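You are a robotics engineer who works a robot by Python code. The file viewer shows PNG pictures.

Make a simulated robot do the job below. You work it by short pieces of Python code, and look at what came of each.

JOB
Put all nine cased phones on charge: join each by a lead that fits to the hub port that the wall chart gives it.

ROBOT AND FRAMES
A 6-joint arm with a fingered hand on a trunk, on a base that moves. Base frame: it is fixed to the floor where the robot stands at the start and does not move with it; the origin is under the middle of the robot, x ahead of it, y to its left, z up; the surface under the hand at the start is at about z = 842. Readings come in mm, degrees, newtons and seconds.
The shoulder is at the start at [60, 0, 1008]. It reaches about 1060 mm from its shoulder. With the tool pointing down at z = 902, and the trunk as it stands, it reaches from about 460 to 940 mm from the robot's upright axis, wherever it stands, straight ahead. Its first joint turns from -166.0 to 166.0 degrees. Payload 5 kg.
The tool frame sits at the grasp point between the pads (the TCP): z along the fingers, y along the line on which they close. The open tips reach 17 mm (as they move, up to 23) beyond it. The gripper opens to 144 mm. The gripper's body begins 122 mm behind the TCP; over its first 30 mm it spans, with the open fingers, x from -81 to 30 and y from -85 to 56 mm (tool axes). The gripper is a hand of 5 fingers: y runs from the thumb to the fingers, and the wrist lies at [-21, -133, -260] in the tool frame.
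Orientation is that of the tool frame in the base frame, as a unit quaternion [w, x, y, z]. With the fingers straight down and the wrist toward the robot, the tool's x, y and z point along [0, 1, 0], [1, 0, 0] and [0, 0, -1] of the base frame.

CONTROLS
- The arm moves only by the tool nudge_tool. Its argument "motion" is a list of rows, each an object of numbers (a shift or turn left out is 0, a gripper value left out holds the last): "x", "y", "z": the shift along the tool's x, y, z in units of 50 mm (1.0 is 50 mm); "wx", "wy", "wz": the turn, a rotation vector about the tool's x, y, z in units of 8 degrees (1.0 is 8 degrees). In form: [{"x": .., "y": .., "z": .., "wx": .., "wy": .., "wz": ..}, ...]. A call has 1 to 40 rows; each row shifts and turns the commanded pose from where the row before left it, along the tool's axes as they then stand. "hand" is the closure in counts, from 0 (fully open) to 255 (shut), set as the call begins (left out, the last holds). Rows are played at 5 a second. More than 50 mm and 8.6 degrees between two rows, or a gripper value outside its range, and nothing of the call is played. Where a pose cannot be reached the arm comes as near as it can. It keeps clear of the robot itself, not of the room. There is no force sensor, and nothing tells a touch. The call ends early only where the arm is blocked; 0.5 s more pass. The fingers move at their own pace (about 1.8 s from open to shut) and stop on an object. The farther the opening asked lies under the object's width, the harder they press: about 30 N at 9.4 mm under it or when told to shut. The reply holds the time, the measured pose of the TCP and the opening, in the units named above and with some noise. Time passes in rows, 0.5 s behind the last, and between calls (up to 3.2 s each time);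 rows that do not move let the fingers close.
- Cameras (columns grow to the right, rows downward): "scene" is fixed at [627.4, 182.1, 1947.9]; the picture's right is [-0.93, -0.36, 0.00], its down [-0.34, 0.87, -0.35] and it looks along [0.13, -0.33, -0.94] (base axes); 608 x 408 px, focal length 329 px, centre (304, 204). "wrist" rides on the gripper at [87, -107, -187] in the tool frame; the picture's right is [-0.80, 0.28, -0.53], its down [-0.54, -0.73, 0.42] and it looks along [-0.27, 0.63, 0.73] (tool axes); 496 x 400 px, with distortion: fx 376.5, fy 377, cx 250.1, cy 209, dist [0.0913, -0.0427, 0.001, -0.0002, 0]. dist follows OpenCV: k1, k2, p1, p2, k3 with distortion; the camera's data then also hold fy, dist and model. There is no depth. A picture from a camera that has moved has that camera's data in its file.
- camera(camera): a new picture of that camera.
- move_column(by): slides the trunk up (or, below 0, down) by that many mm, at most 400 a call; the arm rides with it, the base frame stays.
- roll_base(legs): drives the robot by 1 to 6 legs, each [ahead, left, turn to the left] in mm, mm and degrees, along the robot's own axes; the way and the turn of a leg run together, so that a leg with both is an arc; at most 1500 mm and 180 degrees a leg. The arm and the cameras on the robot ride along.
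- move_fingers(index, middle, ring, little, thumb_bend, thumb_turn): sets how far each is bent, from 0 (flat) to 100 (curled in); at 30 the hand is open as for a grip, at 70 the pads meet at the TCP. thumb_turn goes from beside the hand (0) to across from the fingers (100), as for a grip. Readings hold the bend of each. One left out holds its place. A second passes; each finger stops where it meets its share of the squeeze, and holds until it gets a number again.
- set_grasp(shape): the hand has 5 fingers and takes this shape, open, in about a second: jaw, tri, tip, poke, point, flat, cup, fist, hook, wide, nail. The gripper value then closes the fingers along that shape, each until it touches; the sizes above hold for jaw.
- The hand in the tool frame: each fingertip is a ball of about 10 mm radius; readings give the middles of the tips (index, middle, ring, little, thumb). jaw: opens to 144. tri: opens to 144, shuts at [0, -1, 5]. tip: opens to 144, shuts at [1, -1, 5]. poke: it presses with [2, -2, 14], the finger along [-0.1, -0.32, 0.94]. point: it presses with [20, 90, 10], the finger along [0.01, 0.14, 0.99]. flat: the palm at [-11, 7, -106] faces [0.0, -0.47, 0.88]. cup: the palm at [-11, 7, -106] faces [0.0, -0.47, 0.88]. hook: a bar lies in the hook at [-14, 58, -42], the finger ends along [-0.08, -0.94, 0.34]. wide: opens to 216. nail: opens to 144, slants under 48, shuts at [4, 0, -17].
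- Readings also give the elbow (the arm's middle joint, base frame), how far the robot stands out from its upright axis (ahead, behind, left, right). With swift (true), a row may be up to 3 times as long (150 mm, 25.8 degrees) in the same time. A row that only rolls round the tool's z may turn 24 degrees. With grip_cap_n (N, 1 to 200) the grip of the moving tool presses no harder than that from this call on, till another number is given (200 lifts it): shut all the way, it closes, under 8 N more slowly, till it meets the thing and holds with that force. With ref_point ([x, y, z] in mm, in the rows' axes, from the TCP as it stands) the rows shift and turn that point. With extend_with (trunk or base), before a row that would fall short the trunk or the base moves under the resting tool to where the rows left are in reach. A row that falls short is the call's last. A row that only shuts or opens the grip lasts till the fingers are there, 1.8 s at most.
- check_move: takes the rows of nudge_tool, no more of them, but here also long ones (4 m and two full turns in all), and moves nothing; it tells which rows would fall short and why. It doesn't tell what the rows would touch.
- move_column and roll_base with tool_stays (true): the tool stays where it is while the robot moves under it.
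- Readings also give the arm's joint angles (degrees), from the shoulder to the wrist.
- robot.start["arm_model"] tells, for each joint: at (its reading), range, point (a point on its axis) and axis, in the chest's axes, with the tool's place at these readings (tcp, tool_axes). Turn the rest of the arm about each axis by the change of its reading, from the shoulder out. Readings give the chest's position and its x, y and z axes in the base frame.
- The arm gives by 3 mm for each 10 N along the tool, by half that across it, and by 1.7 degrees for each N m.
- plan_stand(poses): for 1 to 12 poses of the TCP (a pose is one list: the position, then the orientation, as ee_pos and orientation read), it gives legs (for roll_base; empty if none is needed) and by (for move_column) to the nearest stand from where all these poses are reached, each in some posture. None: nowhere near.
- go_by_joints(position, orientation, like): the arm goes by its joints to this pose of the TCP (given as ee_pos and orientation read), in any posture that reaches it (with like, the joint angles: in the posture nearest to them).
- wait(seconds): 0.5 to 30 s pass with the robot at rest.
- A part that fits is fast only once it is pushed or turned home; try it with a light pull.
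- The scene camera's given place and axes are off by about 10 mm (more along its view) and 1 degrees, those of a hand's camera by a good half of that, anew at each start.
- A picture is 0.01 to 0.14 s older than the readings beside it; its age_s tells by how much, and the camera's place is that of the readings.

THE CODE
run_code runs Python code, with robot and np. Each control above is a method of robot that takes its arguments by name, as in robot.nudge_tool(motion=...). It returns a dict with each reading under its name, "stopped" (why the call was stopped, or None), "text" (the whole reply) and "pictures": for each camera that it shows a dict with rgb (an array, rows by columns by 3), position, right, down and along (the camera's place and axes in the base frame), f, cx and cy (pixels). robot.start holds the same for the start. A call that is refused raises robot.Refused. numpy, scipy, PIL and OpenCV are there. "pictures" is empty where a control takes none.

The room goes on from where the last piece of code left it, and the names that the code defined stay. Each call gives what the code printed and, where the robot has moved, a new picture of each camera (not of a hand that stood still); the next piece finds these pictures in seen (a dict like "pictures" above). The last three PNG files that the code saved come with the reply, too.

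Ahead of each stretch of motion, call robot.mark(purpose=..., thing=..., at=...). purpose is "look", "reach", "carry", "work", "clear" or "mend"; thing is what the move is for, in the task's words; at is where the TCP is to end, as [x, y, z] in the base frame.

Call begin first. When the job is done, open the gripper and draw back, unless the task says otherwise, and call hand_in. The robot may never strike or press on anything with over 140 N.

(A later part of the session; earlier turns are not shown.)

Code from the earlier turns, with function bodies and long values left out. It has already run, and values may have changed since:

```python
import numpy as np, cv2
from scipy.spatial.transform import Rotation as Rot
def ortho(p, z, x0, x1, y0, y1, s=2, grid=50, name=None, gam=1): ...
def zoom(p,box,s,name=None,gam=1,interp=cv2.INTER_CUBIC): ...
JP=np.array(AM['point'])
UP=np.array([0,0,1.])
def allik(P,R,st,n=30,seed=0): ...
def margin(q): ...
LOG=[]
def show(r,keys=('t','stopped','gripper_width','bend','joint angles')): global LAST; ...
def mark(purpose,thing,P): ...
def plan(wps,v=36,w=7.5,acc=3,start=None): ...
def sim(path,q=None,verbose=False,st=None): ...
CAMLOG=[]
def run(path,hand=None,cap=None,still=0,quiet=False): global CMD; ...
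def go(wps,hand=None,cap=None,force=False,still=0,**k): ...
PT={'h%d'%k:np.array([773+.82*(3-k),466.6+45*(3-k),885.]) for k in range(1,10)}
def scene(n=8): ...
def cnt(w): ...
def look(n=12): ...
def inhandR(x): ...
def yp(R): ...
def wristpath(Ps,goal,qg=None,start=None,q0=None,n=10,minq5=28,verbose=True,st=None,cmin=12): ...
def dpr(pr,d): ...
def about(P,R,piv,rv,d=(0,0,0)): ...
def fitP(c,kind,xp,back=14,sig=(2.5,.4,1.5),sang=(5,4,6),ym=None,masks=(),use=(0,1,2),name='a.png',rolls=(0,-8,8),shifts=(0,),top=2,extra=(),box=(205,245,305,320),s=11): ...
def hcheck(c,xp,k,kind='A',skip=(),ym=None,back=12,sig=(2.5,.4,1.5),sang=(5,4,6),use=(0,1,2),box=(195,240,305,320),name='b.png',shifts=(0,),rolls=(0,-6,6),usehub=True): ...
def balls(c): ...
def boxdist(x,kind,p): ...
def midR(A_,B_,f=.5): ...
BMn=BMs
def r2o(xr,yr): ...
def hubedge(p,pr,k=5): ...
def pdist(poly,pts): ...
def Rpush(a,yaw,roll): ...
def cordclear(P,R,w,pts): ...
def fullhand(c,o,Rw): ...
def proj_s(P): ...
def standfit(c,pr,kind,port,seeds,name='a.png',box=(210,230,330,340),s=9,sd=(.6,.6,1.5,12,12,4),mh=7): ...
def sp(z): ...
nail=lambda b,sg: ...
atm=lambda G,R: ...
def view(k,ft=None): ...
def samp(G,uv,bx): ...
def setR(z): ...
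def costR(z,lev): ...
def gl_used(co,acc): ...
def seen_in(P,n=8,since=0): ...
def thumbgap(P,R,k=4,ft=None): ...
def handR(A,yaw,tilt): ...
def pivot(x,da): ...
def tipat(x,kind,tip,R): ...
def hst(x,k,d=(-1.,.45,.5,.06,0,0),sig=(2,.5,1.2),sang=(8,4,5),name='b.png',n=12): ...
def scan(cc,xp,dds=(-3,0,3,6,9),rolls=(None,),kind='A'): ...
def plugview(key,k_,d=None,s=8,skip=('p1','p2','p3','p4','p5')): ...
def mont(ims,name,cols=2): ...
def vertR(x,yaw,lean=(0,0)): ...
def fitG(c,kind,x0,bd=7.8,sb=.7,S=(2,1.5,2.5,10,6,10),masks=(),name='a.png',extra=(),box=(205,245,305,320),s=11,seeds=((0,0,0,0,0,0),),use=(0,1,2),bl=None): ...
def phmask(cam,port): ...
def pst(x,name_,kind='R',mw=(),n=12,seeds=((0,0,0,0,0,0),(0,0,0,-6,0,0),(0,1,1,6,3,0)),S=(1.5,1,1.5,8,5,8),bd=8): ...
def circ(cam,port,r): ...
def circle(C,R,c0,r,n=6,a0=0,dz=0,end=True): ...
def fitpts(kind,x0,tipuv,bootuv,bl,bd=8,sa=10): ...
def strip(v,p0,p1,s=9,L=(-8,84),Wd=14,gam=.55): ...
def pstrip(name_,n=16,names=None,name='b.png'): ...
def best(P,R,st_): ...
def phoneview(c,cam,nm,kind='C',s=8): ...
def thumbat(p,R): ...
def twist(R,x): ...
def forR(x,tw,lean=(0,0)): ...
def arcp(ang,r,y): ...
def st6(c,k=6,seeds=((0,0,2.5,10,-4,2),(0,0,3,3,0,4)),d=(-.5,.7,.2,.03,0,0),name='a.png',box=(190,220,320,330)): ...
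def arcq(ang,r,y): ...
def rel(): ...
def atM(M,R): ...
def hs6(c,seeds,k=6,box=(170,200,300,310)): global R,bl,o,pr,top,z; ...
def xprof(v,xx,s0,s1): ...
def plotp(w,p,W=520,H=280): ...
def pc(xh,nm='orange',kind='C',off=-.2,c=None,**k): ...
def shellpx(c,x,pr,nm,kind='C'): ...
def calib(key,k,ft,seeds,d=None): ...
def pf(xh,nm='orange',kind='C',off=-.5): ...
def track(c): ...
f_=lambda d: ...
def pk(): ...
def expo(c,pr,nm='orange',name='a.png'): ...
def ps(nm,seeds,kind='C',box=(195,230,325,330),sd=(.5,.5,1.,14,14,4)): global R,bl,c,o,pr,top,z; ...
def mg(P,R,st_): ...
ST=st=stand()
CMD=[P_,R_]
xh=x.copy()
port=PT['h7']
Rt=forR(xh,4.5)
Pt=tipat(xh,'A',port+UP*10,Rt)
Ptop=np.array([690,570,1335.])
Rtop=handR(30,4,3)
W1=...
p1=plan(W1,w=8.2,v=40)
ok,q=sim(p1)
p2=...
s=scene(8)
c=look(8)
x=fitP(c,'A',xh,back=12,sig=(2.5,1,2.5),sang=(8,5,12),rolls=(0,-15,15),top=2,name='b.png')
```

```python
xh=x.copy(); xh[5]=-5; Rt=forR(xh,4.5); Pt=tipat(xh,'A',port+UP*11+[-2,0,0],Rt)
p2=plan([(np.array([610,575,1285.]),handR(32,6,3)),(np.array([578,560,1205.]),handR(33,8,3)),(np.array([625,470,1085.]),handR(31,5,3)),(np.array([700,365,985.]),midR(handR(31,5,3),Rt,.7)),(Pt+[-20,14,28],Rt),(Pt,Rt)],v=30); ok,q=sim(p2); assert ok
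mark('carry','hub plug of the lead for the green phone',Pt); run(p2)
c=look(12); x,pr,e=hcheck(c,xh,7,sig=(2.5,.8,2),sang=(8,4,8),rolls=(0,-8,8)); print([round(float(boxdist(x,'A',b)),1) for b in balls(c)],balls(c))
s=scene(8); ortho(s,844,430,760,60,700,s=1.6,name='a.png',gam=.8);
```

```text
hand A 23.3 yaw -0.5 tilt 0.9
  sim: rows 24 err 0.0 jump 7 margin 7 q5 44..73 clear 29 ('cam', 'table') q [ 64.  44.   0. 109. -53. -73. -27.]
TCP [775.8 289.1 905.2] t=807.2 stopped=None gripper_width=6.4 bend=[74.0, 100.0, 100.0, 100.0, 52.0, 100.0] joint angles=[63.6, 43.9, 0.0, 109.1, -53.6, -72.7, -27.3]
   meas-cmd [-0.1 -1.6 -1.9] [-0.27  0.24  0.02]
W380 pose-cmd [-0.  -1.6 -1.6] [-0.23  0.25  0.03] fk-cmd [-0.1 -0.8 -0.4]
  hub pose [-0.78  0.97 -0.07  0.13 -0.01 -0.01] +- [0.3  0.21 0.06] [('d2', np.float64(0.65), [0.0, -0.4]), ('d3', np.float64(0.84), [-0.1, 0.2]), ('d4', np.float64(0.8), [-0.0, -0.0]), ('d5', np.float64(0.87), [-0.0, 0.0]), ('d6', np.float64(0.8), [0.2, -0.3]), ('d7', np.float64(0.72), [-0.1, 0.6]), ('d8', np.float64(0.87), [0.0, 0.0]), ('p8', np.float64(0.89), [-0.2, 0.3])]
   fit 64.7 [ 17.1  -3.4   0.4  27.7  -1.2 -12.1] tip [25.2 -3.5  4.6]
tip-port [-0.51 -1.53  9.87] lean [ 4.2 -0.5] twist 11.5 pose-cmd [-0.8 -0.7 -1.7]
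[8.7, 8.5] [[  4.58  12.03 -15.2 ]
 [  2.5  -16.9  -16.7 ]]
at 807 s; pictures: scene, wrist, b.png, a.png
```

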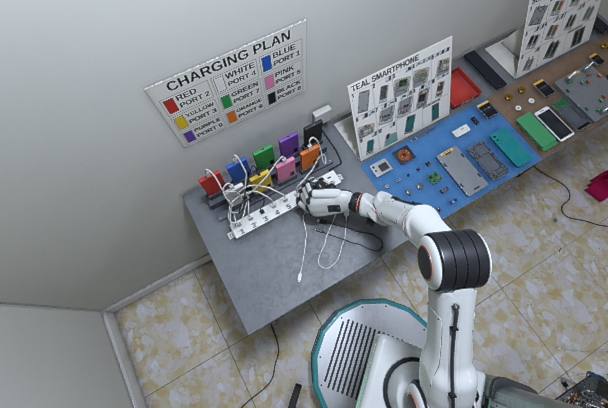

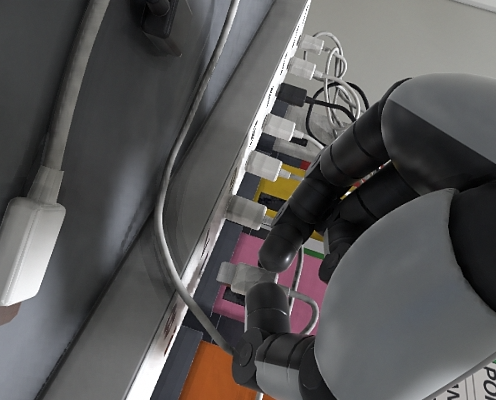

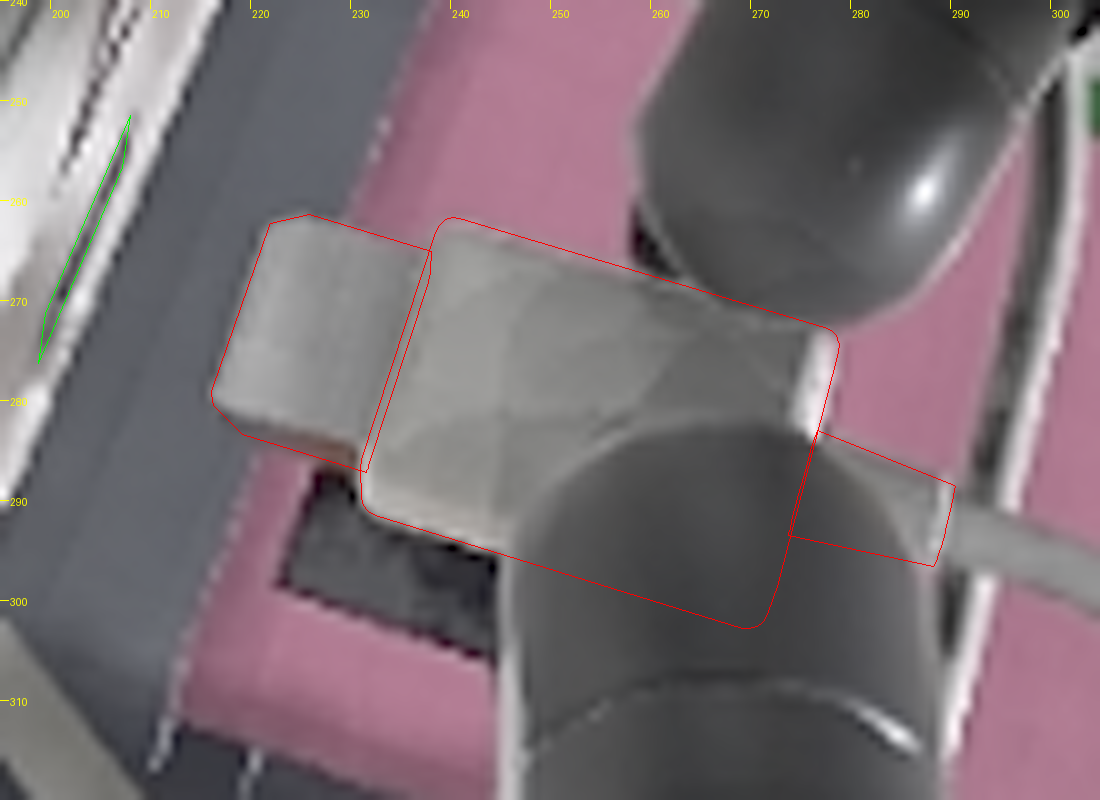

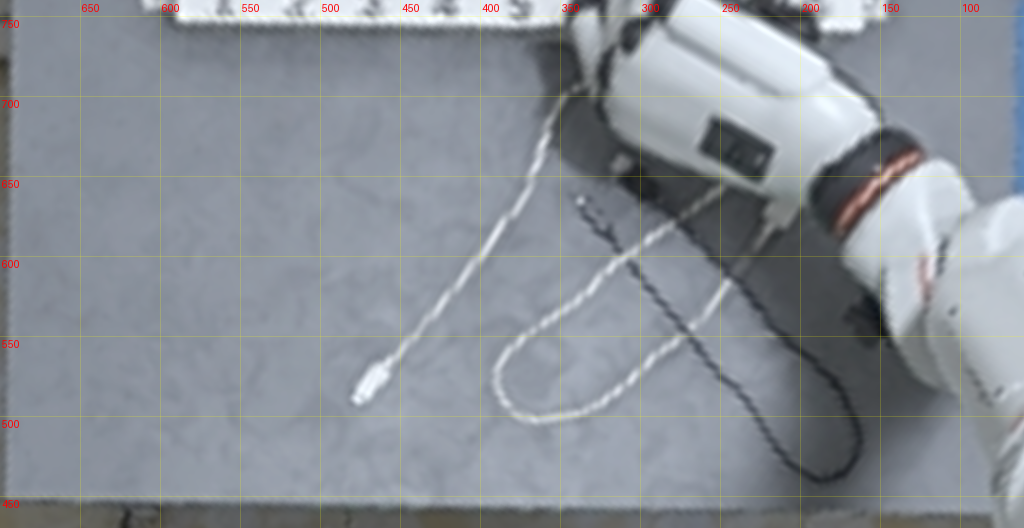

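```python
def hk(xh,k,off=-.45,c=None,d=None,back=12,sig=(2.5,.2,2.5),sang=(6,1.5,4),shifts=(0,),**kw):
    c=c or look(16); bl=balls(c); ym=bl[:,1].mean()+off+(bl[:,2].mean()+15.9)*-.85
    if d is not None: c=dict(c); c['pr']=dpr(c['pr'],np.array(d,float))
    x,pr,e=hcheck(c,xh,k,ym=ym,back=back,sig=sig,sang=sang,shifts=shifts,rolls=(0,),usehub=d is None,**kw); d_,g=hubedge(c,pr,k)
    print('   ym %.1f'%ym,'boxdist',[round(float(boxdist(x,'A',b)),1) for b in bl],'edge',np.round(np.median(d_[g>8]),2) if (g>8).any() else None); return c,x,pr,e
xh=x.copy(); xh[4]=-.8
c,x,pr,e=hk(xh,7,c=c); xh=x.copy()
Rt=forR(xh,5.5); Pt=tipat(xh,'A',port+UP*2.2,Rt)-np.array([-.6,-.7,-.8]); print(thumbgap(Pt-UP*6,Rt,6))
go([(Pt+UP*3,Rt),(Pt,Rt)],v=3,w=2.5,acc=1)
c,x,pr,e=hk(xh,7)
```

```text
hub pose [-0.78  0.97 -0.07  0.13 -0.01 -0.01] +- [0.3  0.21 0.06] [('d2', np.float64(0.65), [0.0, -0.4]), ('d3', np.float64(0.84), [-0.1, 0.2]), ('d4', np.float64(0.8), [-0.0, -0.0]), ('d5', np.float64(0.87), [-0.0, 0.0]), ('d6', np.float64(0.8), [0.2, -0.3]), ('d7', np.float64(0.72), [-0.1, 0.6]), ('d8', np.float64(0.87), [0.0, 0.0]), ('p8', np.float64(0.89), [-0.2, 0.3])]
   fit 65.3 [ 16.9  -3.1   0.8  28.2  -1.  -13. ] tip [25.  -3.3  5.1]
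tip-port [ 0.05 -1.26  9.89] lean [ 4.7 -0.3] twist 12.4 pose-cmd [-0.8 -0.7 -1.7]
   ym -2.8 boxdist [8.6, 8.9] edge 0.06
  hand A 28.2 yaw -7.5 tilt 1.0
[(40.3, 45.7), (3.4, 6.0), (3.3, 4.6)]
  sim: rows 5 err 0.0 jump 2 margin 35 q5 64..71 clear 30 ('knuckle', 'hub') q [ 61.  42.   0. 112. -49. -65. -28.]
TCP [778.1 291.1 897.8] t=808.8 stopped=None gripper_width=6.8 bend=[74.0, 100.0, 100.0, 100.0, 52.0, 100.0] joint angles=[60.8, 41.5, 0.0, 111.8, -49.5, -64.6, -27.5]
   meas-cmd [ 0.2  0.2 -0.2] [-0.01 -0.06  0.08]
W381 pose-cmd [-0.2 -0.3 -0.1] [-0.   -0.05  0.05] fk-cmd [-0.  -1.6  0.8]
  hub pose [-0.82 -0.02 -0.19  0.07 -0.    0.  ] +- [0.27 0.18 0.06] [('d3', np.float64(0.87), [-0.1, 0.0]), ('d4', np.float64(0.9), [-0.1, 0.1]), ('d5', np.float64(0.89), [-0.0, 0.1]), ('d6', np.float64(0.89), [0.1, -0.1]), ('d7', np.float64(0.82), [0.1, -0.1]), ('d8', np.float64(0.88), [-0.1, 0.2]), ('p8', np.float64(0.94), [0.1, -0.3])]
   fit 63.8 [ 17.   -3.3   0.5  26.   -1.8 -13.3] tip [25.3 -3.6  4.6]
tip-port [-1.04  0.1   2.66] lean [-2.2 -0.4] twist 6.0 pose-cmd [-1.  -0.4 -0.3]
   ym -2.8 boxdist [8.8, 9.3] edge 0.05
at 809 s; pictures: scene, wrist, b.png
```

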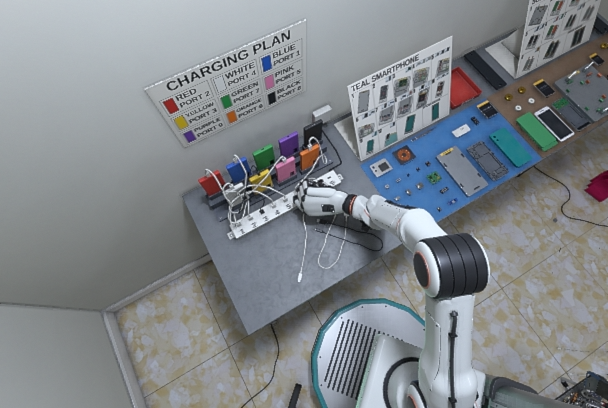

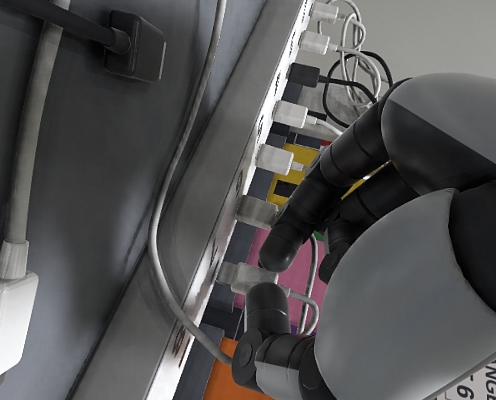

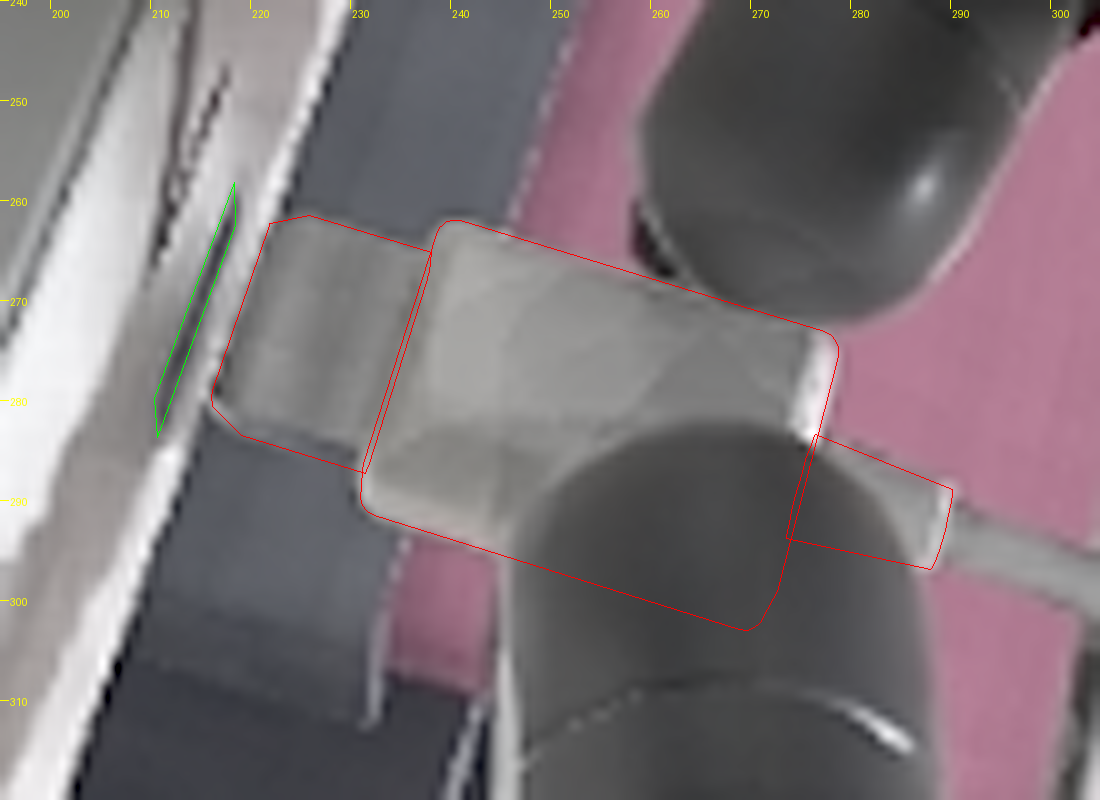

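```python
P0,R0=CMD[0].copy(),CMD[1].copy(); xh=x.copy()
mark('work','hub plug of the lead for the green phone',P0-UP*6)
run([(P0+[.5,-.1,-1],R0),(P0+[.7,-.1,-2.4],R0),(P0+[.7,-.1,-3.8],R0),(P0+[.7,-.1,-5.2],R0)])
c,x,pr,e=hk(xh,7,shifts=(0,-1.5))
```

```text
TCP [778.2 290.7 895.5] t=810.1 stopped=None gripper_width=6.2 bend=[74.0, 100.0, 100.0, 100.0, 52.0, 100.0] joint angles=[60.8, 42.1, 0.0, 111.4, -49.3, -65.0, -27.6]
   meas-cmd [-0.5 -0.1  2.7] [ 0.11 -0.13  0.15]
W382 pose-cmd [-0.9 -0.6  2.4] [ 0.11 -0.1   0.17] fk-cmd [ 0.5 -1.   3.4]
  hub pose [-0.33  0.49 -0.53  0.03 -0.01  0.  ] +- [0.33 0.25 0.07] [('d3', np.float64(0.83), [-0.1, 0.2]), ('d4', np.float64(0.87), [-0.1, -0.0]), ('d5', np.float64(0.87), [0.2, -0.4]), ('d6', np.float64(0.83), [0.1, 0.1]), ('d8', np.float64(0.85), [-0.2, 0.5]), ('p8', np.float64(0.9), [0.1, -0.4])]
   fit 52.3 [ 16.7  -3.1   0.8  24.9  -1.7 -12.6] tip [25.1 -3.3  4.7]
tip-port [-0.31  0.52 -0.24] lean [-3.3 -0.1] twist 5.4 pose-cmd [-1.2 -0.1  1.9]
   ym -2.6 boxdist [9.4, 10.1] edge 0.03
at 810 s; pictures: scene, wrist, b.png
```

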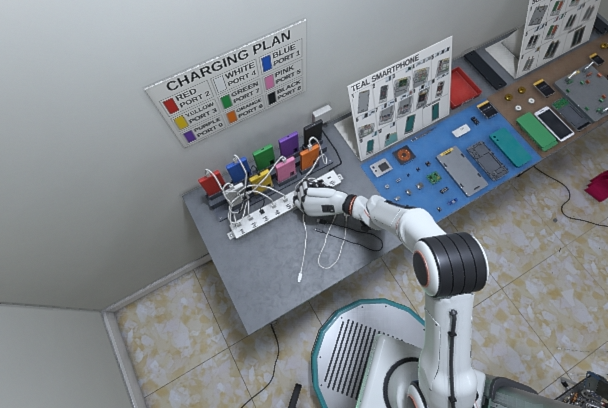

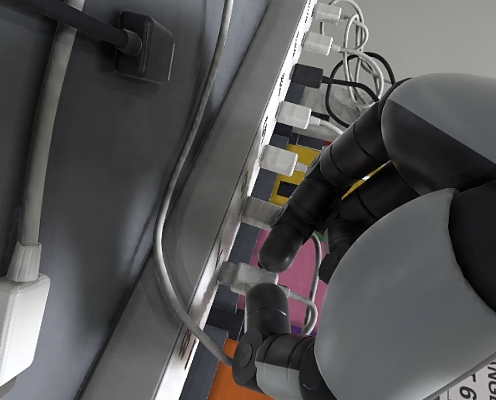

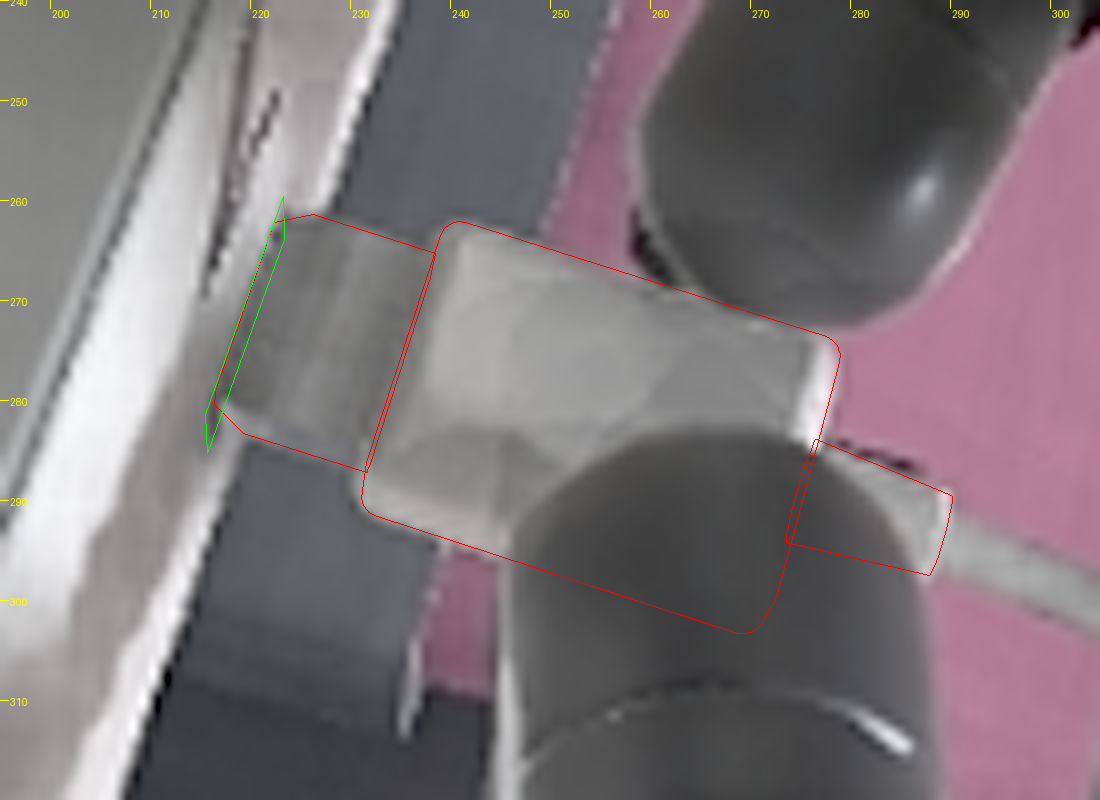

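```python
P0,R0=CMD[0].copy(),CMD[1].copy(); xh=x.copy(); piv=port
run([about(P0,R0,piv,[0,ry_,w_],np.array([dx_,dy_,-dz_])) for dz_,ry_,w_,dx_,dy_ in((.7,-.7,1.5,0,-.3),(1.5,-1.5,-.5,0,-.4),(2.3,-2,1.5,0,-.4),(2.8,-2,.5,0,-.4))])
c,x,pr,e=hk(xh,7,shifts=(0,-1.5))
```

```text
TCP [777.4 290.7 892.5] t=811.3 stopped=None gripper_width=6.1 bend=[74.0, 100.0, 100.0, 100.0, 52.0, 100.0] joint angles=[61.4, 43.4, 0.0, 111.4, -47.7, -67.9, -29.2]
   meas-cmd [-0.5  0.2  2.2] [0.34 0.14 0.48]
W383 pose-cmd [-0.9 -0.4  1.9] [0.3  0.09 0.41] fk-cmd [ 0.  -1.1  2.9]
  hub pose [-0.62  0.57  0.14 -0.01 -0.    0.01] +- [0.42 0.26 0.07] [('d3', np.float64(0.76), [-0.2, 0.5]), ('d4', np.float64(0.7), [0.1, -0.2]), ('d5', np.float64(0.77), [0.1, -0.0]), ('d8', np.float64(0.67), [-0.0, 0.1]), ('p8', np.float64(0.8), [-0.1, 0.0])]
   fit 42.8 [ 16.5  -3.3   0.5  26.2  -1.3 -13.5] tip [24.8 -3.6  4.6]
tip-port [-0.68  0.17 -2.53] lean [-0.1  0.2] twist 7.0 pose-cmd [-1.6  0.1  2. ]
   ym -3.0 boxdist [8.8, 9.5] edge 0.04
at 811 s; pictures: scene, wrist, b.png
```

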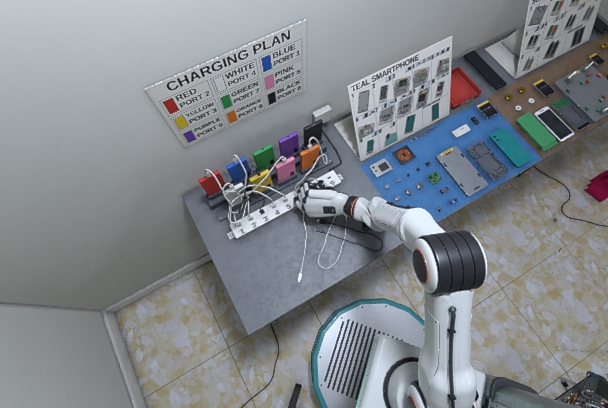

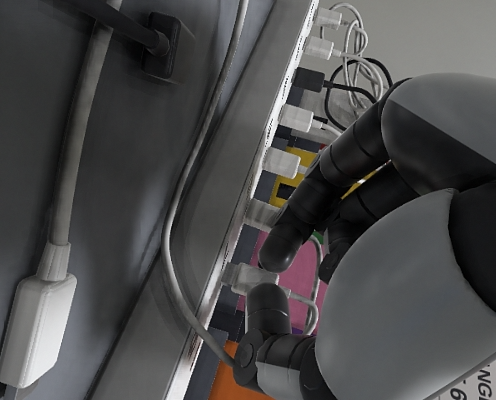

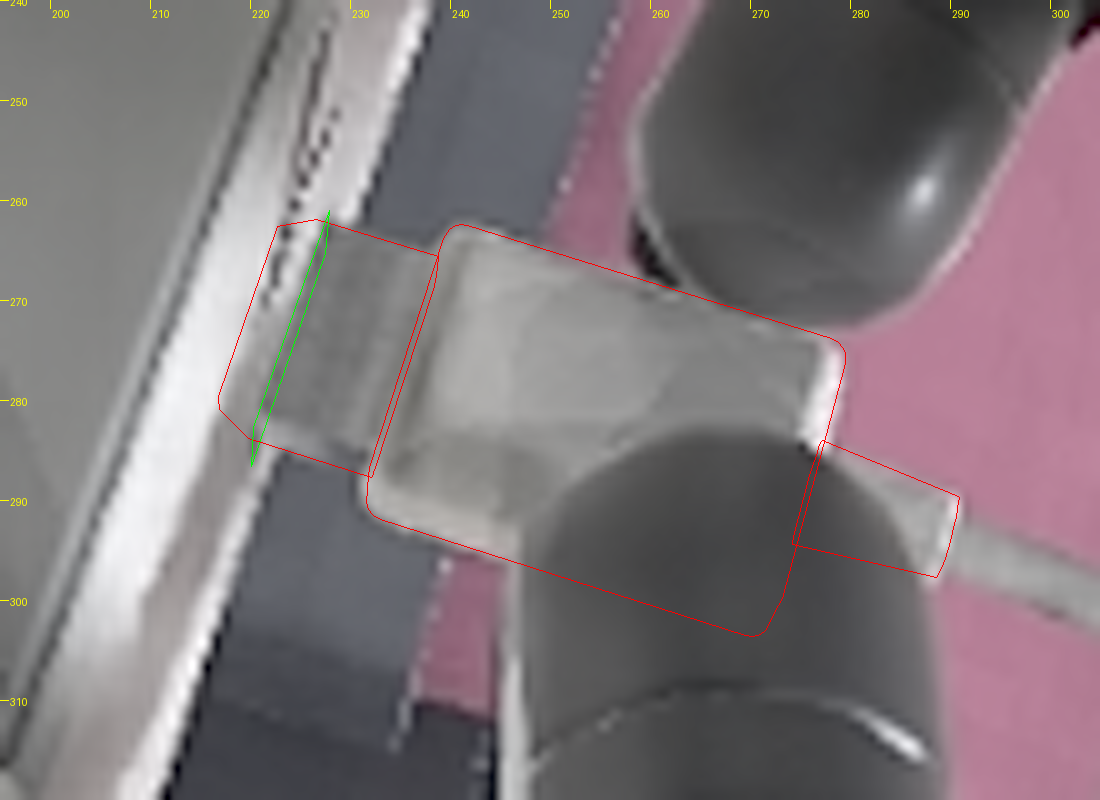

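```python
P0,R0=CMD[0].copy(),CMD[1].copy(); xh=x.copy(); piv=port
run([about(P0,R0,piv,[0,0,w_],np.array([dx_,dy_,-dz_])) for dz_,w_,dx_,dy_ in((1,-1.5,.3,0),(2,1,.5,0),(3,-1.5,.5,0),(4,0,.5,0))])
c,x,pr,e=hk(xh,7,shifts=(0,-1.5,-3),d=(-.6,.6,.1,0,0,0)); print(thumbgap(*pr,6))
```

```text
TCP [775.9 291.  888.9] t=812.5 stopped=None gripper_width=5.4 bend=[74.0, 100.0, 100.0, 100.0, 52.0, 100.0] joint angles=[61.2, 43.8, 0.0, 111.5, -47.0, -67.8, -30.3]
   meas-cmd [-2.5  0.6  2.6] [-0.09 -0.14  0.18]
W384 pose-cmd [-2.1  0.2  2. ] [-0.13 -0.17  0.21] fk-cmd [-0.7 -0.5  3. ]
   fit 50.0 [ 13.7  -3.3  -0.1  24.7  -0.8 -12.3] tip [22.1 -3.4  3.7]
tip-port [-0.79  0.66 -3.63] lean [-1.3  0.5] twist 5.6 pose-cmd [-2.7  0.8  2.1]
   ym -3.1 boxdist [9.3, 10.1] edge 0.17
[(40.2, 45.8), (5.4, 9.8), (4.8, 8.4)]
at 812 s; pictures: scene, wrist, b.png
```

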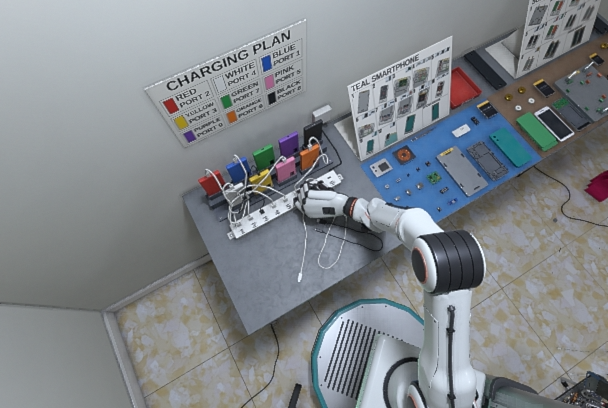

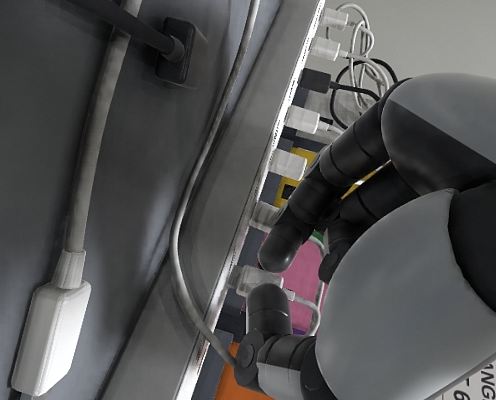

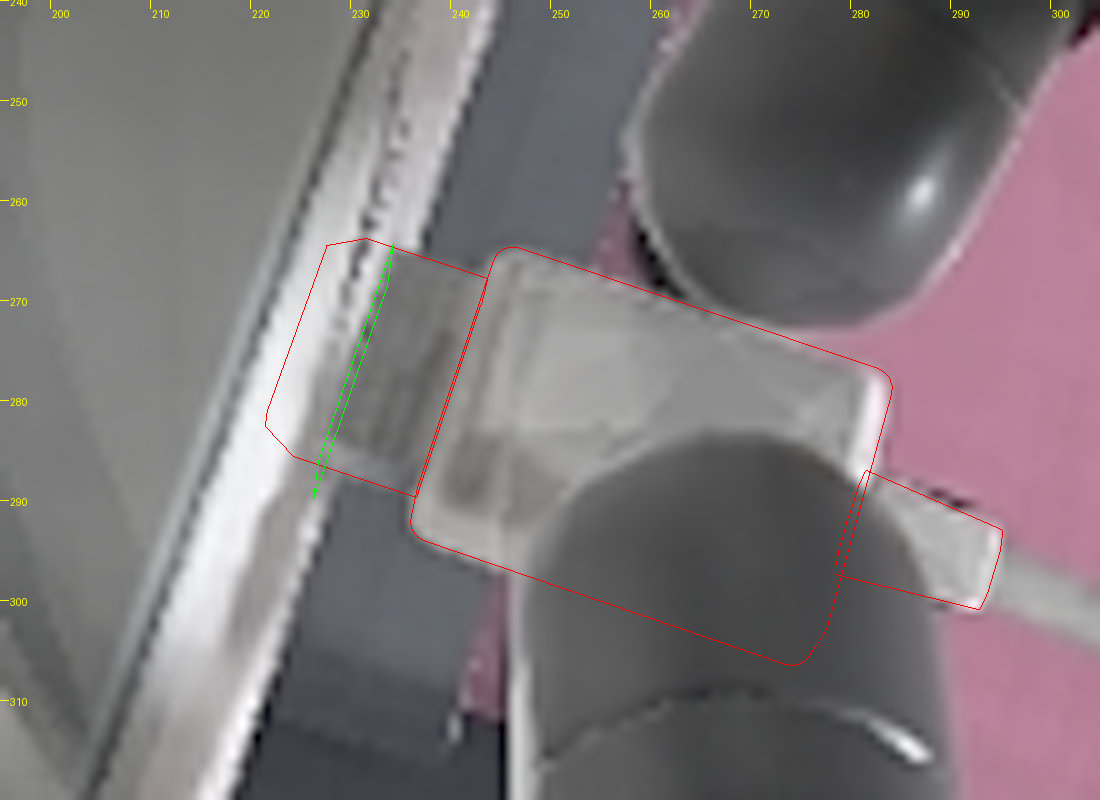

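```python
import inspect
c=look(16)
from PIL import Image
Image.fromarray(np.clip(c['rgb'],0,255).astype(np.uint8)).resize((992,800),Image.LANCZOS).save('w.png')
print(CMD[0].round(1), LAST['gripper_width'], LAST['fingertips'])
hs6(c,((0,0,4.5,0,0,0),(0,0,5,3,0,4)),k=7)
```

```text
W385 pose-cmd [-2.1  0.2  2. ] [-0.13 -0.17  0.21] fk-cmd [-0.7 -0.5  3. ]
[778.4 290.5 886.3] 5.4 [[4.4, 11.4, -14.8], [-12.0, -1.9, -82.7], [-35.9, -5.9, -93.2], [-52.9, -7.0, -99.8], [1.8, -18.0, -17.0]]
  stand [(np.float64(49.2), [-0.0, 0.1, 3.6, 0.2, -0.9, 2.2]), (np.float64(44.0), [-0.1, 0.1, 3.5, 8.4, 2.4, 2.7])]
top-port [ 0.1 -0.4 28.9] balls-top [[-7.3, 16.4, -8.4], [-11.9, -12.4, -5.5]] hubedge 0.17
[[4.4, 11.4, -14.8], [1.8, -18.0, -17.0]] [9.4, 9.6] [array([ 8.7, 16.4, -6.9]), array([  5.3, -12.3, -12.2])]
mid [-9.5  1.6 22. ]
at 812 s; pictures: w.png, a.png
```

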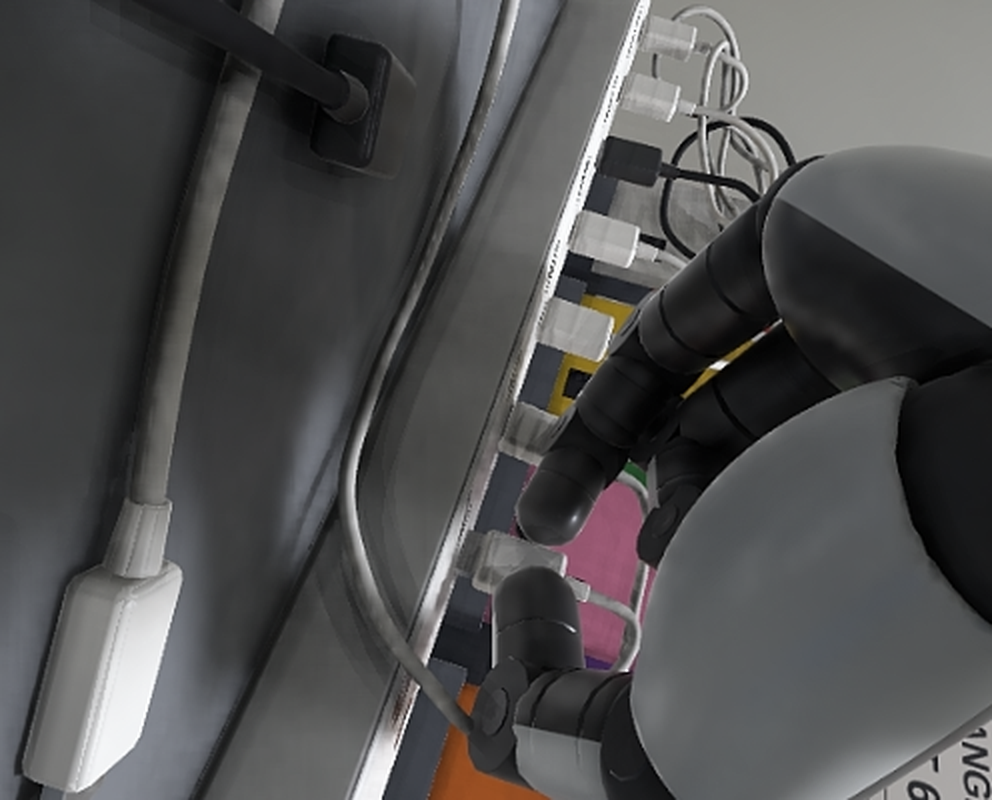

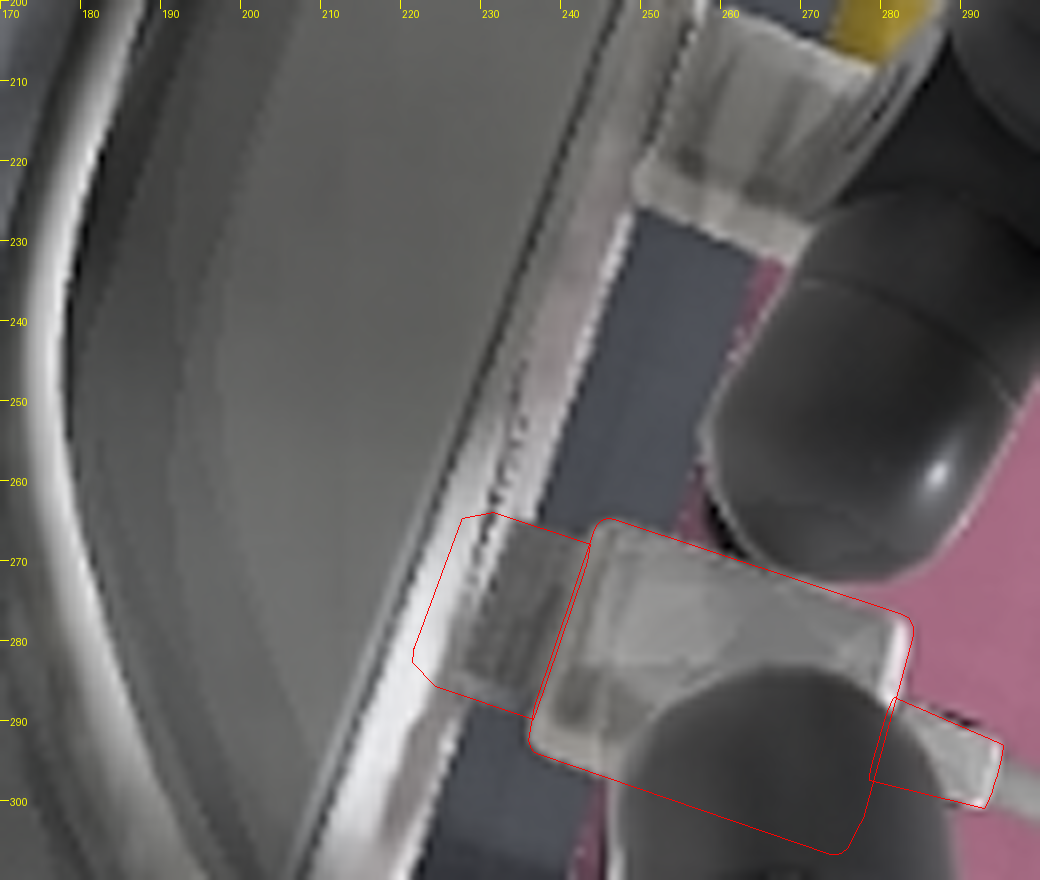

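```python
def Ayt(R):
    from scipy.optimize import least_squares
    r=least_squares(lambda p:Rot.from_matrix(handR(*p)@R.T).as_rotvec(),[40,0,0]); return r.x.round(1)
print(len(CAMLOG),len(LOG))
for i,(p,R,pm,Rm,_) in enumerate(CAMLOG):
    if i<len(CAMLOG)-130: continue
    for k in (6,7):
        m=p+R@BMn-PT['h%d'%k]
        if np.linalg.norm(m[:2])<22 and m[2]<60: print(i,k,'mid',m.round(1),Ayt(R),'m-c',(pm-p).round(1))
```

```text
450 461
362 6 mid [-8.3  2.3 39.1] [30.  -4.2  0.5] m-c [-1.9  1.6 -0.9]
363 6 mid [-6.5  1.  29.7] [26.3 -8.1  1.8] m-c [-3.1  1.7 -0.6]
364 6 mid [-6.7  2.7 22.7] [26.3 -9.1  1.8] m-c [-2.5  1.5  3.3]
365 6 mid [-9.1  1.7 27.9] [22.6 -8.2  5.6] m-c [ 0.3 -1.  -0.6]
366 6 mid [-9.2  3.2 20.4] [22.6 -6.7  5.6] m-c [-0.7  0.9  0.3]
367 6 mid [-8.6  1.9 18.6] [22.3 -5.2  3.1] m-c [-1.2 -0.2  0.7]
368 6 mid [-9.3  4.3 14.8] [21.9 -3.7 -0.9] m-c [-1.4 -1.3  1.5]
369 6 mid [-9.8  5.6 13.5] [21.8 -4.7 -2.4] m-c [-1.2 -0.9  2.9]
370 6 mid [-11.2   5.   16.5] [21.8 -4.7 -2.4] m-c [ 0.  -0.9  0. ]
371 6 mid [-11.2   5.   16.5] [21.8 -4.7 -2.4] m-c [-1.5 -0.6 -1.5]
372 6 mid [-1.  -0.5 34.4] [30.  1.  0.] m-c [-0.7 -2.3 -0.8]
373 6 mid [ 7.9 -3.7 35.2] [30.  2.  4.] m-c [-0.9 -1.8 -0.6]
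374 6 mid [ 7.9 -3.7 35.2] [30.  2.  4.] m-c [-0.5 -1.7 -0.2]
375 6 mid [-4.9 -0.2 34.5] [26.   2.2  2.2] m-c [ 0.6 -1.7  2.1]
376 6 mid [-10.9   2.5  34.2] [26.   4.2  2.2] m-c [-1.3 -1.3  0.7]
377 6 mid [-3.4 -2.7 29.2] [26.   4.2  2.2] m-c [-0.6 -1.7 -0.8]
378 6 mid [ 3.1 -4.7 27.7] [26.   4.2  2.2] m-c [-0.9 -0.4  0.1]
379 6 mid [ 3.1 -4.7 26.9] [26.   4.2  2.2] m-c [ 0.  -0.4 -0.3]
380 6 mid [-5.  -2.  28.8] [26.   4.2  2.2] m-c [-1.1 -0.1 -1.3]
381 6 mid [-9.2  0.2 27.8] [26.   4.2  2.2] m-c [-1.4 -1.3 -0.3]
382 6 mid [-9.3 -0.  22. ] [26.   5.7  2.2] m-c [-0.4 -1.9  0.1]
383 6 mid [-9.3 -1.5 37. ] [34. -6.  3.] m-c [-0.7 -0.9  0.5]
384 6 mid [ 0.2 -2.5 38. ] [34. -6.  3.] m-c [-1.  -1.8 -1.8]
385 6 mid [ 1.2 -1.9 37.2] [34. -4.  3.] m-c [-1.6 -0.8 -0.3]
386 6 mid [ 0.2 -0.7 36.9] [56. -3.  3.] m-c [ 0.3 -1.6  1.3]
387 6 mid [-4.4  0.5 34.5] [56. -3.  3.] m-c [ 1.1 -1.2  2.4]
388 6 mid [-5.   0.2 28. ] [56. -0.  3.] m-c [0.3 0.6 4.9]
389 6 mid [-4.  -1.4 22. ] [56.   0.5  3. ] m-c [-0.3 -0.9  7.6]
390 6 mid [-3.5 -1.1 18.8] [56.   0.5  3. ] m-c [-1.5 -1.3 11. ]
391 6 mid [-3.5 -1.9 30.3] [56.   0.5  3. ] m-c [-1.4 -0.4  1.5]
392 6 mid [-3.5 -1.9 30.3] [56.   0.5  3. ] m-c [-1.  -0.5  0.1]
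445 7 mid [-10.8   1.   39.9] [23.3 -0.5  0.9] m-c [-0.1 -1.6 -1.9]
446 7 mid [-8.5  3.2 32.3] [28.2 -7.5  1. ] m-c [ 0.2  0.2 -0.2]
447 7 mid [-7.8  3.1 27.1] [28.2 -7.5  1. ] m-c [-0.5 -0.1  2.7]
448 7 mid [-8.7  2.6 24. ] [26.2 -7.   1.3] m-c [-0.5  0.2  2.2]
449 7 mid [-8.2  2.6 20. ] [26.2 -7.   1.3] m-c [-2.5  0.6  2.6]
at 812 s; pictures: none, as the robot has not moved
```

```python
port=PT['h7']
fts={}
for l in LOG[-140:]:
    if l.get('gripper_width') is not None: fts[round(l['gripper_width'])]=l['fingertips']
print({k:(v[0],v[4]) for k,v in sorted(fts.items())})
ft13=fts[min(fts,key=lambda k:abs(k-13))]
w0=(CMD[0]+[-2,.3,2.2],CMD[1])
wp=[atM(port+[-10.8,.5,28],handR(31,-6.5,2)),atM(port+[-10.8,-.8,37],handR(55,-6,3))]
path=plan(wp,start=w0,v=10,w=6); sim(path)
for p,R in [w0]+path: print((p+R@BMn-port).round(1),Ayt(R),thumbgap(p,R,6,ft13))
```

```text
{0: ([4.8, 9.9, -15.5], [0.9, -15.0, -17.5]), 1: ([4.8, 9.9, -15.5], [2.0, -16.2, -16.7]), 2: ([4.8, 9.9, -15.5], [3.0, -16.7, -16.7]), 3: ([4.9, 10.4, -15.2], [3.9, -15.5, -18.3]), 4: ([5.3, 12.5, -16.1], [3.7, -12.7, -17.8]), 5: ([4.4, 11.4, -14.8], [1.8, -18.0, -17.0]), 6: ([4.4, 11.4, -14.8], [1.8, -18.0, -17.0]), 7: ([3.8, 13.5, -15.2], [3.4, -18.2, -16.7]), 8: ([3.8, 13.5, -15.2], [3.5, -17.3, -18.1]), 9: ([3.8, 13.5, -15.2], [2.7, -17.8, -17.6]), 10: ([5.2, 13.2, -16.1], [4.4, -18.7, -17.9]), 11: ([3.7, 13.5, -16.9], [2.6, -15.3, -19.0]), 12: ([4.8, 16.9, -14.4], [2.7, -17.6, -18.5]), 13: ([3.6, 18.0, -15.2], [3.3, -17.4, -17.9]), 14: ([4.0, 16.6, -15.9], [3.3, -17.4, -17.9]), 15: ([3.5, 17.8, -16.0], [3.3, -19.4, -16.2]), 16: ([3.5, 19.2, -16.5], [3.0, -18.3, -17.8]), 17: ([3.8, 19.3, -16.3], [3.3, -19.1, -17.6]), 18: ([3.5, 19.9, -14.8], [3.2, -21.9, -18.7]), 19: ([4.7, 21.2, -14.7], [3.2, -21.9, -18.7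]), 20: ([3.9, 21.2, -16.0], [3.3, -22.1, -16.9]), 21: ([3.7, 20.9, -16.2], [3.6, -20.7, -19.2]), 22: ([4.3, 21.8, -14.9], [4.8, -20.9, -19.0]), 23: ([3.9, 22.2, -16.0], [4.0, -23.1, -16.7]), 24: ([3.9, 22.2, -16.0], [4.0, -22.3, -19.2]), 26: ([2.5, 21.5, -16.7], [4.0, -24.0, -17.4]), 72: ([-0.8, 47.9, 5.0], [-1.1, -45.5, 4.2])}
  sim: rows 7 err 0.0 jump 12 margin 36 q5 56..66 clear 23 ('knuckle', 'hub') q [ 60.  41.   0.  96. -91. -58.  25.]
[-10.2   2.9  22.2] [26.2 -7.   1.3] [(40.0, 45.6), (0.9, 5.2), (2.9, 4.4)]
[-10.5   1.7  24.9] [28.1 -6.8  1.5] [(41.3, 46.8), (2.7, 6.1), (4.3, 5.0)]
[-10.9   0.4  28.5] [31.9 -6.5  2. ] [(42.9, 48.2), (5.8, 7.2), (7.1, 6.1)]
[-11.2   0.1  31.3] [37.7 -6.3  2.3] [(43.7, 48.6), (8.2, 8.2), (9.8, 7.2)]
[-11.3  -0.2  33.6] [43.5 -6.2  2.5] [(44.5, 48.9), (10.3, 9.3), (12.3, 8.5)]
[-11.2  -0.5  35.5] [49.2 -6.1  2.7] [(45.2, 49.3), (12.0, 10.4), (14.4, 9.7)]
[-11.   -0.7  36.6] [53.1 -6.   2.9] [(45.5, 49.5), (13.0, 11.0), (15.6, 10.3)]
[-10.8  -0.8  37. ] [55. -6.  3.] [(45.7, 49.6), (13.4, 11.3), (16.1, 10.6)]
at 812 s; pictures: none, as the robot has not moved
```

```python
mark('work','hub plug of the green phone\'s lead, port 7',wp[-1][0])
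run([w0],quiet=True)
w1=(w0[0]+[-.5,-1.8,.5],w0[1])
run([w0,w1],hand=cnt(13),still=1)
go(wp,v=10,w=6)
c=look(16)
hs6(c,((0,0,3.6,0,0,2),(0,0,3.6,10,0,2)),k=7)
```

```text
TCP [775.5 290.9 889. ] t=812.9 gripper_width=5.3
   meas-cmd [-0.8  0.1  0.5] [-0.07 -0.2   0.14]
TCP [775.6 288.4 888.3] t=814.5 stopped=None gripper_width=14.0 bend=[73.0, 93.0, 95.0, 96.0, 52.0, 100.0] joint angles=[61.4, 43.6, 0.0, 111.7, -47.1, -67.7, -30.4]
   meas-cmd [-0.3 -0.6 -0.7] [-0.3  -0.09  0.05]
  sim: rows 7 err 0.0 jump 12 margin 36 q5 56..66 clear 23 ('knuckle', 'hub') q [ 60.  41.   0.  96. -91. -58.  25.]
TCP [772.  288.4 895.4] t=816.6 stopped=None gripper_width=13.3 bend=[73.0, 93.0, 95.0, 96.0, 52.0, 100.0] joint angles=[60.2, 41.0, 0.0, 96.0, -91.2, -57.5, 24.9]
   meas-cmd [ 0.2  0.  -0.5] [-0.18  0.07 -0.03]
W386 pose-cmd [ 0.2 -0.9 -0.3] [-0.25  0.04 -0.05] fk-cmd [ 0.7 -1.3  1.5]
  stand [(np.float64(34.8), [0.0, -0.0, 3.8, 8.2, 2.2, 1.6]), (np.float64(31.5), [-0.0, -0.1, 3.6, 6.1, 1.3, 2.2])]
top-port [ 4.6  1.2 28.3] balls-top [[-13.3, 15.6, 9.2], [-17.4, -18.0, 9.1]] hubedge 0.09
[[4.3, 17.3, -16.1], [2.7, -17.8, -17.3]] [15.7, 19.4] [array([ -7.8,  15.4, -14.4]), array([ -5.8, -18.1, -18.6])]
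mid [-10.7   0.   37.5]
at 817 s; pictures: scene, wrist, a.png
```

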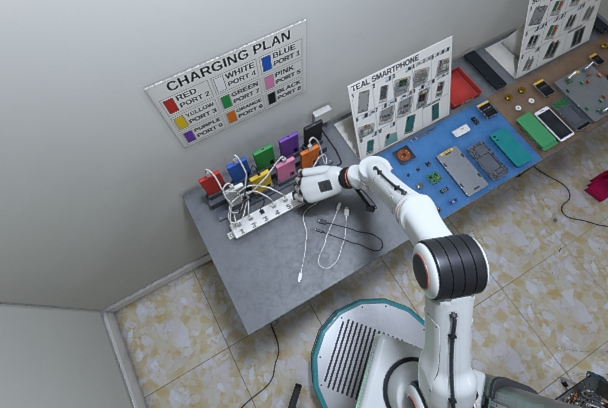

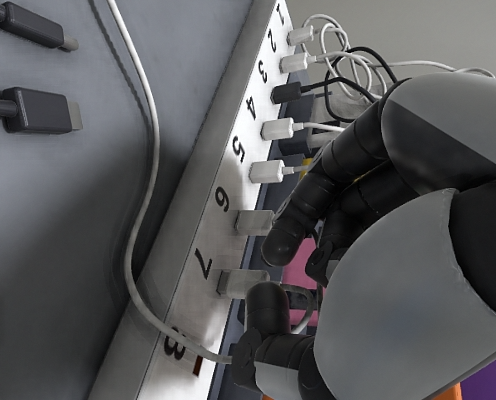

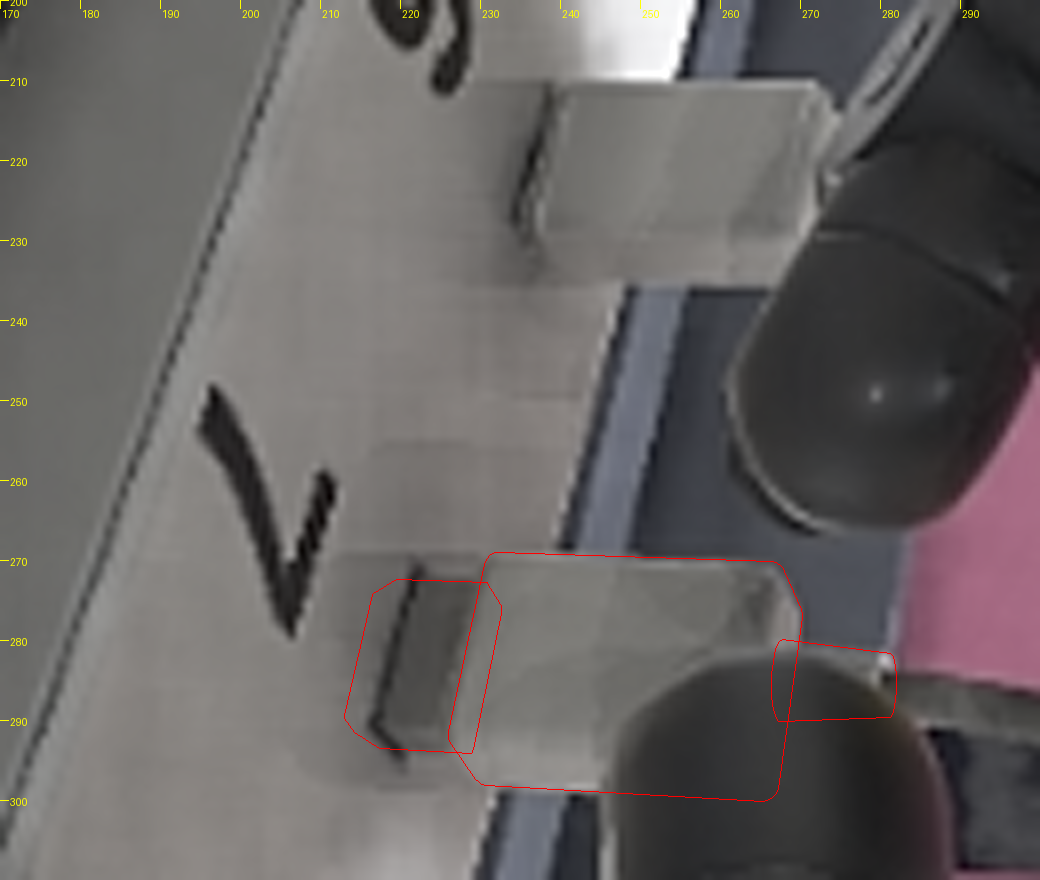

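```python
Rp=handR(56,-3,3)
g=atM(port+[0.3,.6,35.8],Rp)
mark('work','hub plug of the green phone\'s lead, port 7',g[0])
go([g],v=6,w=3)
run([g],hand=255,cap=13,still=1)
c=look(16)
hs6(c,((0,0,3.6,8,2,2),(0,0,3.6,12,0,2)),k=7)
```

```text
sim: rows 4 err 0.0 jump 2 margin 52 q5 58..61 clear 27 ('curl', 'front') q [ 60.  44.   0.  91. -94. -61.  29.]
TCP [781.4 290.5 894.5] t=817.7 stopped=None gripper_width=13.2 bend=[73.0, 93.0, 95.0, 96.0, 52.0, 100.0] joint angles=[60.1, 43.9, 0.0, 90.8, -94.4, -61.3, 29.6]
   meas-cmd [-1.2  0.1  0. ] [0.12 0.26 0.18]
TCP [782.1 290.5 894.9] t=819.1 stopped=None gripper_width=7.5 bend=[74.0, 98.0, 99.0, 100.0, 53.0, 100.0] joint angles=[60.1, 43.9, 0.0, 90.7, -94.4, -61.3, 29.6]
   meas-cmd [-0.6  0.1  0.4] [0.2  0.02 0.16]
W387 pose-cmd [-0.6 -0.5  0.5] [0.15 0.01 0.14] fk-cmd [ 0.4 -1.2  0.8]
  stand [(np.float64(29.3), [0.1, -0.1, 3.1, 2.9, 2.5, 0.2]), (np.float64(28.7), [0.1, -0.1, 3.5, 5.1, 3.8, 1.0])]
top-port [ 1.7  1.3 29.3] balls-top [[0.0, 14.8, 6.2], [-2.7, -14.6, 7.2]] hubedge 0.12
[[3.6, 14.0, -15.2], [2.9, -15.2, -17.8]] [10.0, 10.0] [array([-6.8, 14.5, -0.5]), array([ -6.4, -14.9,  -2.8])]
mid [ 0.4  1.4 36. ]
at 819 s; pictures: scene, wrist, a.png
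```

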